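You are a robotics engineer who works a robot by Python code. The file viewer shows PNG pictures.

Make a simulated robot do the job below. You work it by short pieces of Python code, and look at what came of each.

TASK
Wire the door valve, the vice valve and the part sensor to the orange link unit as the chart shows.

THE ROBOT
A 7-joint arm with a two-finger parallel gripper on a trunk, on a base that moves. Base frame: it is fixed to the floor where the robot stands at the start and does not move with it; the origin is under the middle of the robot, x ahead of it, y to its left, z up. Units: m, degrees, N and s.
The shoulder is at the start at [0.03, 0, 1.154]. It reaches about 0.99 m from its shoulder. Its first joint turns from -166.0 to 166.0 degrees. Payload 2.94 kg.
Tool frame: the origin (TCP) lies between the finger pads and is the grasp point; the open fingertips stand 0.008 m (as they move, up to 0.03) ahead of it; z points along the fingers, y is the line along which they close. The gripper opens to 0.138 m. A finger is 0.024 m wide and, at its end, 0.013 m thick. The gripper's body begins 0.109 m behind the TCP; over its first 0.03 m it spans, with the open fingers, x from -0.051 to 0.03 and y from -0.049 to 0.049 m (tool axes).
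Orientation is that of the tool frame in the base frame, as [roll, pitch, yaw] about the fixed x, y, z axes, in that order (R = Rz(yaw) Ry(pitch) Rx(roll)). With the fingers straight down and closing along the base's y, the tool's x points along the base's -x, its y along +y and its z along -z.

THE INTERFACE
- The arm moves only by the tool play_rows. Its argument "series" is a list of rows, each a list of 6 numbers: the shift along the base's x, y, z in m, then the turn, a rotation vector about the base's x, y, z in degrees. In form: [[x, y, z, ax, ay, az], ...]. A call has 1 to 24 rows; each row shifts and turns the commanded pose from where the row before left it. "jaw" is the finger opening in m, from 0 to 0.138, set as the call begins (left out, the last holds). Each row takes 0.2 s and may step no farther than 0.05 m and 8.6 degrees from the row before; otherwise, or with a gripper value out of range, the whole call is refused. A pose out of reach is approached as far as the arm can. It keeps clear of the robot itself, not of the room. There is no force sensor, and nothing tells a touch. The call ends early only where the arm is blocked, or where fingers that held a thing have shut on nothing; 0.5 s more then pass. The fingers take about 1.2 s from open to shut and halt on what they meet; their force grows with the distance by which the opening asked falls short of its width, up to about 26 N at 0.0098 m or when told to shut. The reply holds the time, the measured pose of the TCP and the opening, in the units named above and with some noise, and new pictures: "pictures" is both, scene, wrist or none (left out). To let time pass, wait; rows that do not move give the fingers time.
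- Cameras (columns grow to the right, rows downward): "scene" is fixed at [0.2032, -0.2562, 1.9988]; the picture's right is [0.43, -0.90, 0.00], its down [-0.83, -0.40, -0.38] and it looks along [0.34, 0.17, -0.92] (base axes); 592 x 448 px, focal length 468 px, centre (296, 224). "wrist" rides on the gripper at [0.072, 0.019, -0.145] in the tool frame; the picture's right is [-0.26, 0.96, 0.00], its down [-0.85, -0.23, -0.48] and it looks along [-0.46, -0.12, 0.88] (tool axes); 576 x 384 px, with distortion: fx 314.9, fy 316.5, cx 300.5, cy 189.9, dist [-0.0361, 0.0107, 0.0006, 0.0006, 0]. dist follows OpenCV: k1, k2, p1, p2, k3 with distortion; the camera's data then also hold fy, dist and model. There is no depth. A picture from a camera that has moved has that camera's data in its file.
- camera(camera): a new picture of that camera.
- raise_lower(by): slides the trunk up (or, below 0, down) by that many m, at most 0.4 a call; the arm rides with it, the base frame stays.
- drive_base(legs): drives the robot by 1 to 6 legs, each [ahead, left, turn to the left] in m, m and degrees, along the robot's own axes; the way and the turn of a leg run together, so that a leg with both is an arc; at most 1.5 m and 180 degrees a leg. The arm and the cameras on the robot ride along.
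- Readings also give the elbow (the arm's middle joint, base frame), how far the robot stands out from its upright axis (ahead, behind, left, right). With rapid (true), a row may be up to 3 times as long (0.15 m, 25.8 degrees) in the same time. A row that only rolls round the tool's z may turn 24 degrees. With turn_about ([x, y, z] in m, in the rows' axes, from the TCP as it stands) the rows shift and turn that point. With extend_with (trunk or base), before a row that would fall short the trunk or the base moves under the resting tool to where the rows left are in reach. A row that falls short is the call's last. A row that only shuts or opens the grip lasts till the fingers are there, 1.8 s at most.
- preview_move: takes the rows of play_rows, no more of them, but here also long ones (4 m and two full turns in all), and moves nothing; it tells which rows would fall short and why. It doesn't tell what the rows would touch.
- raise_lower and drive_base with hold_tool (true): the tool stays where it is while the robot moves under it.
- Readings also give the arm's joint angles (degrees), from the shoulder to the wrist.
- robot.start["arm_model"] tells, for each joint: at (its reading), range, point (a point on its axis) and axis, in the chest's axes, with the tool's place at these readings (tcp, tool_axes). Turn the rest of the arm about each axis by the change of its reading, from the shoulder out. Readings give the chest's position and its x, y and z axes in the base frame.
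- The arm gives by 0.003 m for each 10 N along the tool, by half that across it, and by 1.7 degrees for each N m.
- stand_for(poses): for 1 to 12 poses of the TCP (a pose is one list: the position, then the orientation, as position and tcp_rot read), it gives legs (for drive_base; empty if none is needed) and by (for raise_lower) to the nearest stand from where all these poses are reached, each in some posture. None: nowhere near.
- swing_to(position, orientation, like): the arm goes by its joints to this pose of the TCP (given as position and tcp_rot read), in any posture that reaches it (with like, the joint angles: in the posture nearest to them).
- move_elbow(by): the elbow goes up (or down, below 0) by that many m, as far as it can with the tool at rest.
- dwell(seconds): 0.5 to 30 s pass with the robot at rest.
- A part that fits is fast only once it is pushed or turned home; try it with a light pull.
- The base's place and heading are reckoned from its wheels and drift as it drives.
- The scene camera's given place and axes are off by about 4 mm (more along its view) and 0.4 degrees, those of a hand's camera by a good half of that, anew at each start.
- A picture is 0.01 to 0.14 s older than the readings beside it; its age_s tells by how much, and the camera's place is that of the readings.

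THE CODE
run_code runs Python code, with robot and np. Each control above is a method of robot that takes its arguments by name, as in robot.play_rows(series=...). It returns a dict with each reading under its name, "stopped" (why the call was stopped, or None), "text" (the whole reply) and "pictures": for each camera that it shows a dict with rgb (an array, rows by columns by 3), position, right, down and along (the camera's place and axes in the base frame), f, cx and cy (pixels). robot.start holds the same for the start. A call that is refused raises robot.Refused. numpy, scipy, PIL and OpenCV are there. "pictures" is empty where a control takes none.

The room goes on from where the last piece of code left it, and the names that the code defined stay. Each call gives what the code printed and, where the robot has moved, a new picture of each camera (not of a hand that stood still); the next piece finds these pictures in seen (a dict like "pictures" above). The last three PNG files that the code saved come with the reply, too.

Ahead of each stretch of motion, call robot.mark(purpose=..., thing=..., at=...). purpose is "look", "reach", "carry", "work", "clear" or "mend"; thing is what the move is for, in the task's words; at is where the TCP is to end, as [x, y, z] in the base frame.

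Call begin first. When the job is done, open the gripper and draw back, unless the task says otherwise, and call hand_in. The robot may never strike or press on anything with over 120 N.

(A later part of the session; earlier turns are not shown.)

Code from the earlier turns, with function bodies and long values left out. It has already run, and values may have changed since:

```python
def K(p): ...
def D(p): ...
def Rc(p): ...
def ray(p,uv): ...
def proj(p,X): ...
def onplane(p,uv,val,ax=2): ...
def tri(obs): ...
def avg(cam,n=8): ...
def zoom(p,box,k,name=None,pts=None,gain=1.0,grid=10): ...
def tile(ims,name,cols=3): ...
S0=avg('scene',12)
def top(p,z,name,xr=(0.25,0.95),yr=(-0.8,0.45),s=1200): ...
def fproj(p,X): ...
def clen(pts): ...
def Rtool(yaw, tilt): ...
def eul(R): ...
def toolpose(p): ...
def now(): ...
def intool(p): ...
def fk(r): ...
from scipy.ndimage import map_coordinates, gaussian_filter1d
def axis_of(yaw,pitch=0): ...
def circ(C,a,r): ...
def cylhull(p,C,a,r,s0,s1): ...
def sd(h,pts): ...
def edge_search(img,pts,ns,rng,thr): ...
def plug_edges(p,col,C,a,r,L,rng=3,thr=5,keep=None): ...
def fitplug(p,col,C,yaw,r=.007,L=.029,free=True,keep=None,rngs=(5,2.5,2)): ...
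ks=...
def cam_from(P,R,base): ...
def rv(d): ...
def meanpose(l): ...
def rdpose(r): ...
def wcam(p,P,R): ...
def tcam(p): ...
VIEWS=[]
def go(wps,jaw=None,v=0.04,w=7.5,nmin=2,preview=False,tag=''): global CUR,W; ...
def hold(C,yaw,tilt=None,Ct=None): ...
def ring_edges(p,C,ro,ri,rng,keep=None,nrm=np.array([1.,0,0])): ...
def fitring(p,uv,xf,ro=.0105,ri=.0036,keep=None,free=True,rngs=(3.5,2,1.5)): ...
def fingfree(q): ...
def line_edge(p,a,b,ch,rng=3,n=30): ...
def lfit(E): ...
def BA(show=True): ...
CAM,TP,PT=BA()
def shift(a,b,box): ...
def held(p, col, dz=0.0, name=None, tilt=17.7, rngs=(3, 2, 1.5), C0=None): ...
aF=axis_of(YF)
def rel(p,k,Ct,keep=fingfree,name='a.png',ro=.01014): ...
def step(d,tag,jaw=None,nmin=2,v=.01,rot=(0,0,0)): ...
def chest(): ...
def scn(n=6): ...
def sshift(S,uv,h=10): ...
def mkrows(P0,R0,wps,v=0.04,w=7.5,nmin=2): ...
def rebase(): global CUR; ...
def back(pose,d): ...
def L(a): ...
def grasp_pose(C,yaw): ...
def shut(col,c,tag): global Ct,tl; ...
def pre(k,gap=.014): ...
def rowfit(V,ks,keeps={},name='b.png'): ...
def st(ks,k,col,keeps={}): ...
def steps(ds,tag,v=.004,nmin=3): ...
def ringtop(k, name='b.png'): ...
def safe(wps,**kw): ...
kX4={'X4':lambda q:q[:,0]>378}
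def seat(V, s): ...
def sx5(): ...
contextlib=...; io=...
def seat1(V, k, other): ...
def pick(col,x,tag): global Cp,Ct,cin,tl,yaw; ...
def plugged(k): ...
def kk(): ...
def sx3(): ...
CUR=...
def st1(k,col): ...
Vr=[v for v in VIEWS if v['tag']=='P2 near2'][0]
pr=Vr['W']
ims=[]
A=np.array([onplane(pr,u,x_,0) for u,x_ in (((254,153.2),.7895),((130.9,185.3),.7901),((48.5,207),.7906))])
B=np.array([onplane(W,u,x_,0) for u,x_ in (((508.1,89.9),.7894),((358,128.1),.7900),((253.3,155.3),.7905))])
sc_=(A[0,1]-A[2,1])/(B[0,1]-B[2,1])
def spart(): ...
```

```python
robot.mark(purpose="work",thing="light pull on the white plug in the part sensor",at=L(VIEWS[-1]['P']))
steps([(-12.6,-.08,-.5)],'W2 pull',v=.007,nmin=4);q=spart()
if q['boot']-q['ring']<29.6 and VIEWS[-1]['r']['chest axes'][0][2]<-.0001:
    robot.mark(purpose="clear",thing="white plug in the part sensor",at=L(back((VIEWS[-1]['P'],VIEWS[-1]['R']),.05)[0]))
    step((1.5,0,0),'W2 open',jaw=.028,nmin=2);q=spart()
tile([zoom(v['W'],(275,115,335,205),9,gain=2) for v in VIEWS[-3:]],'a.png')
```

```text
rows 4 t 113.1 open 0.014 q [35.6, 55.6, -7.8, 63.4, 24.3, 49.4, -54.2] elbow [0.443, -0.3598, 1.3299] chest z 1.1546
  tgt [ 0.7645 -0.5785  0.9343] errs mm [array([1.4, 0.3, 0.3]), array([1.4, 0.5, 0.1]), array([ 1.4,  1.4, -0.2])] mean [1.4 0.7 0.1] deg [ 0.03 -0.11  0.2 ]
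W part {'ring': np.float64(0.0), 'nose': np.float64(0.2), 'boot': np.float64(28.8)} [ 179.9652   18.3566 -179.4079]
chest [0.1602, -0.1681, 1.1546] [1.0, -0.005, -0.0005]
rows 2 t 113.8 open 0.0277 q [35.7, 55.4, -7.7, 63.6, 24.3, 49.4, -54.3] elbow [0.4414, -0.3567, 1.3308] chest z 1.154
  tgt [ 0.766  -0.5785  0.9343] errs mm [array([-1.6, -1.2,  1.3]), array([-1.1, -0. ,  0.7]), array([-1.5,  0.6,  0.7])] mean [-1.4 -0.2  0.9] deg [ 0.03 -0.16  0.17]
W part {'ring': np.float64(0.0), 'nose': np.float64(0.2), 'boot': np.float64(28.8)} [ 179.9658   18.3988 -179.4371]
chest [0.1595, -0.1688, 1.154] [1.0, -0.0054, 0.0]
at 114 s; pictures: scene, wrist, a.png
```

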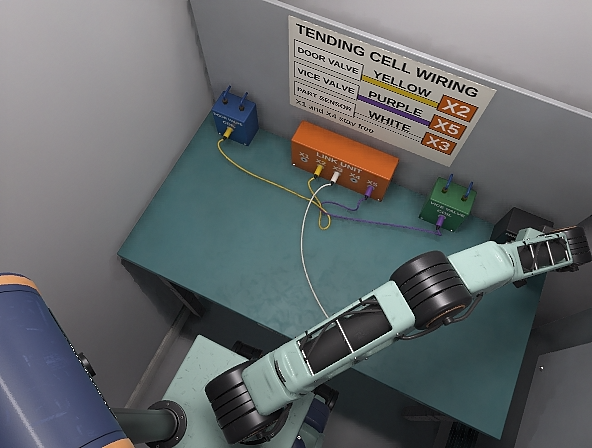

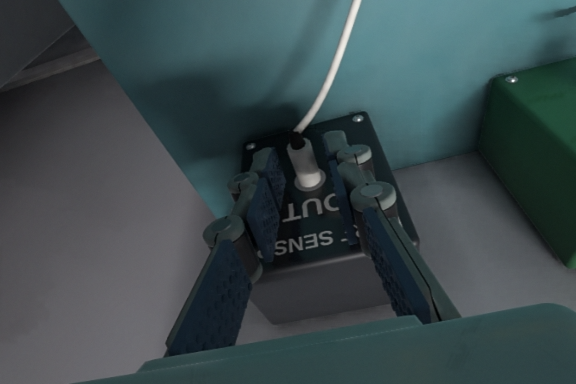

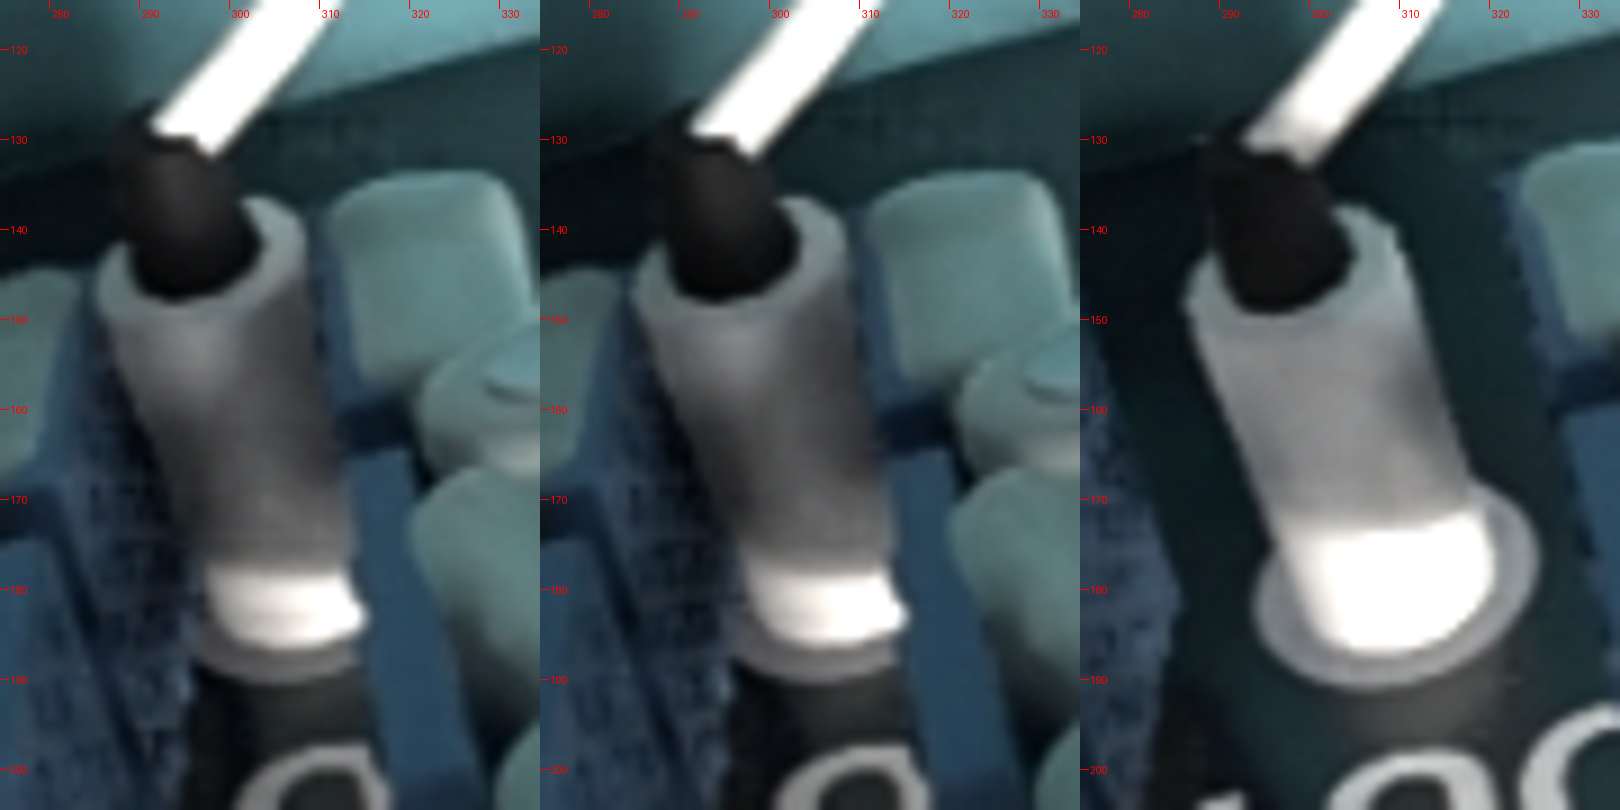

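```python
Wkeep=W
def seatf(V,s,ang=(-25,30)):
    p=wcam(V['W'],V['P'],V['R']);a=p['rgb'].astype(float)
    def prof(r,ds):
        Q=np.array([[s-aF*d/1e3+r*np.array([0,np.sin(t),np.cos(t)]) for t in np.radians(np.arange(*ang,3))] for d in ds]);q=fproj(p,Q.reshape(-1,3))
        pr=np.stack([map_coordinates(a[...,c],[q[:,1],q[:,0]],order=3).reshape(len(ds),-1).mean(1) for c in range(3)],1)
        g=np.linalg.norm(gaussian_filter1d(pr,8,axis=0,order=1),axis=1);return round(float(ds[g.argmax()]),2)
    r=prof(.0101,np.arange(-1.5,1.5,.03));return r,round(prof(.007,np.arange(-1,3,.03))-r,2),round(prof(.0044,np.arange(27,32,.03))-r,2)
ims=[]
for v in VIEWS:
    W=v['W']
    with contextlib.redirect_stdout(io.StringIO()):
        if v['tag'] in('P1 near','P1 low','P1 pull2'): f=rowfit(v,['X3','X4','vice'],kX4,name=None);ks=['X2']
        elif v['tag'] in('W1 pre','W1 near','W1 pull'): f=rowfit(v,['X1','X2','X5'],kk(),name=None);ks=['X2','X5']
        else: continue
    print(v['tag'],{k:seatf(v,f(k)) for k in ks})
    if v['tag']=='W1 pre':
        for k in ks:
            u=fproj(W,f(k))[0].astype(int);ims.append(zoom(W,(u[0]-22,u[1]-22,u[0]+22,u[1]+22),16,pts=np.r_[fproj(W,circ(f(k),aF,.0066)),fproj(W,circ(f(k),aF,.0101))]))
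W=Wkeep;tile(ims,'a.png',2)
```

```text
P1 near {'X2': (-0.18, 0.62, 27.63)}
P1 low {'X2': (-0.18, 0.59, 27.57)}
P1 pull2 {'X2': (-0.12, 0.59, 27.48)}
W1 pre {'X2': (-0.12, 0.68, 27.54), 'X5': (0.0, 0.71, 27.45)}
W1 near {'X2': (-0.03, 0.44, 27.45), 'X5': (-0.03, 0.68, 27.48)}
W1 pull {'X2': (-0.12, 0.62, 29.4), 'X5': (-0.03, 0.56, 27.48)}
at 114 s; pictures: a.png
```

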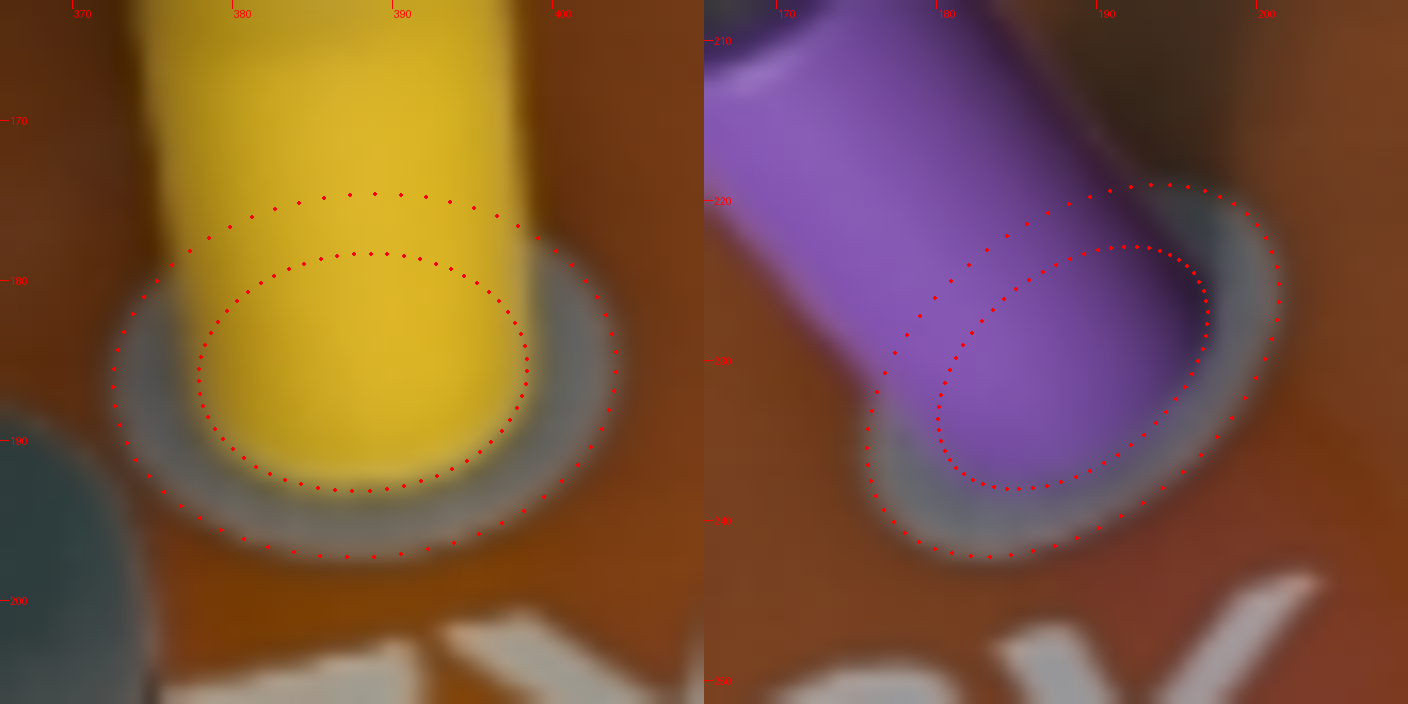

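```python
rebase();wps=[back(CUR,.06),(np.array([.47,-.47,1.13]),Rtool(0,12))]
robot.mark(purpose="clear",thing="the wired units",at=L(wps[-1][0]))
safe(wps,jaw=.138,tag='end')
S=scn(8);top(S,.851,'a.png');zoom(S,(200,80,560,290),5,'b.png',gain=1.3,grid=50)
for n,b in dict(blue=(212,90,256,118),orange=(295,125,398,150),green=(430,176,476,204),black=(500,204,553,236)).items(): print(n,shift(S0,S,b))
```

```text
13 every row is in reach
rows 13 t 116.8 open 0.1375 q [36.6, 1.6, -16.8, 113.5, 11.9, 58.4, -59.3] elbow [0.2183, -0.2015, 1.5119] chest z 1.154
  tgt [ 0.47 -0.47  1.13] errs mm [array([ 0.1,  0.6, -0.1]), array([-0.1, -0.4, -0.4]), array([-0.2,  0. , -0.2])] mean [-0.   0.1 -0.2] deg [0.   0.06 0.05]
blue (array([ 0.0893, -0.0058]), 0.996)
orange (array([0.0779, 0.0446]), 0.998)
green (array([ 0.1167, -0.0826]), 0.99)
black (array([ 0.0778, -0.1246]), 0.996)
at 117 s; pictures: scene, wrist, a.png, b.png
```

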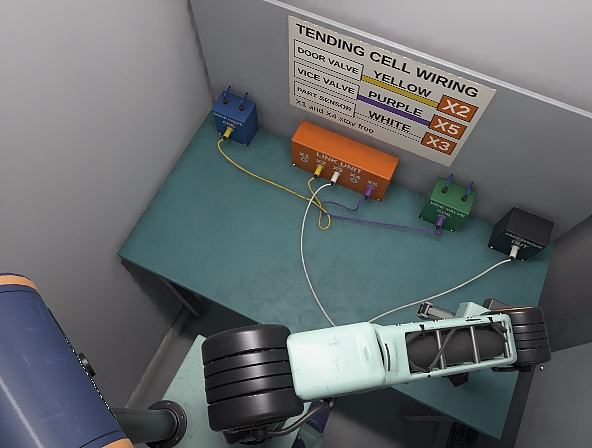

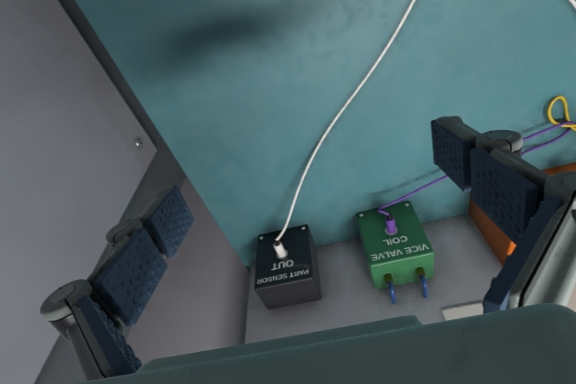

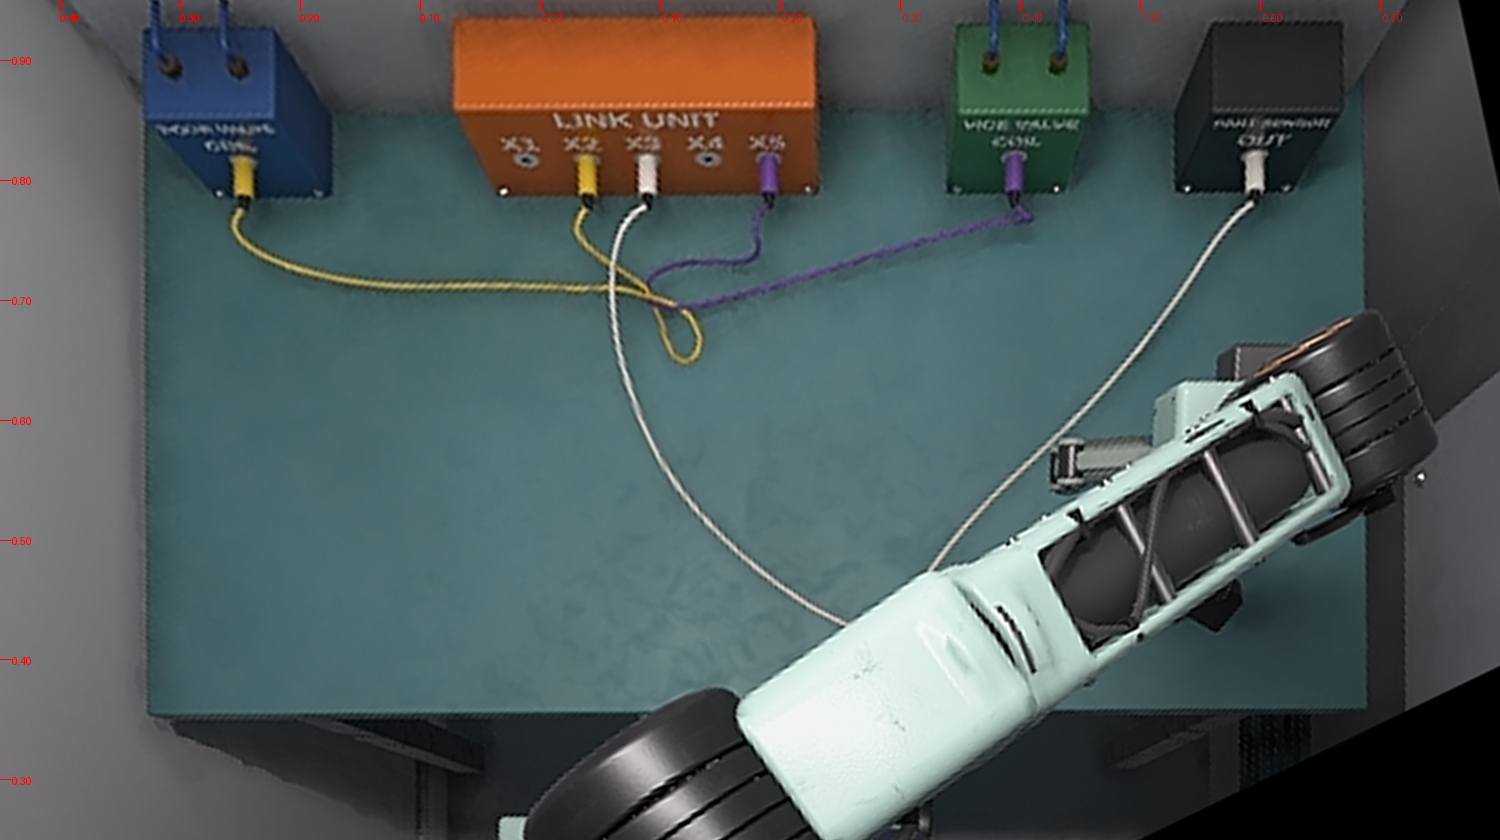

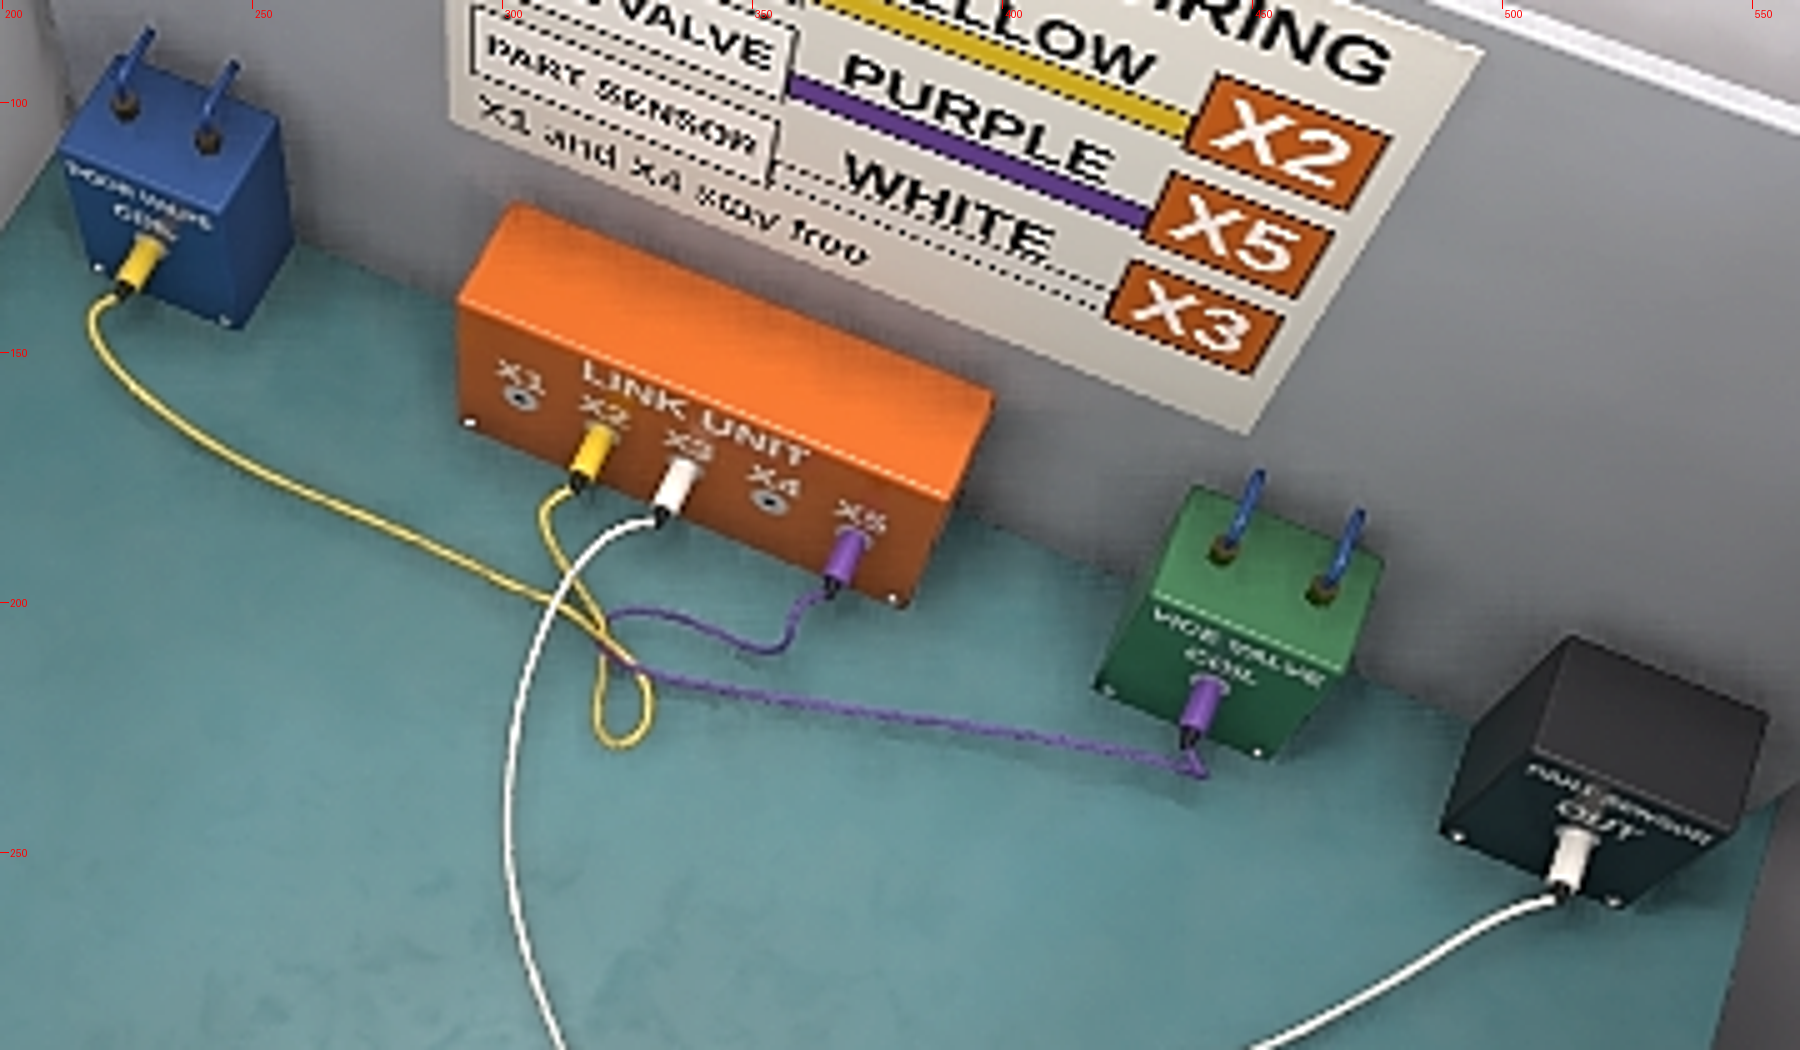

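Request:
hand_in()

```text
Handed in.
```

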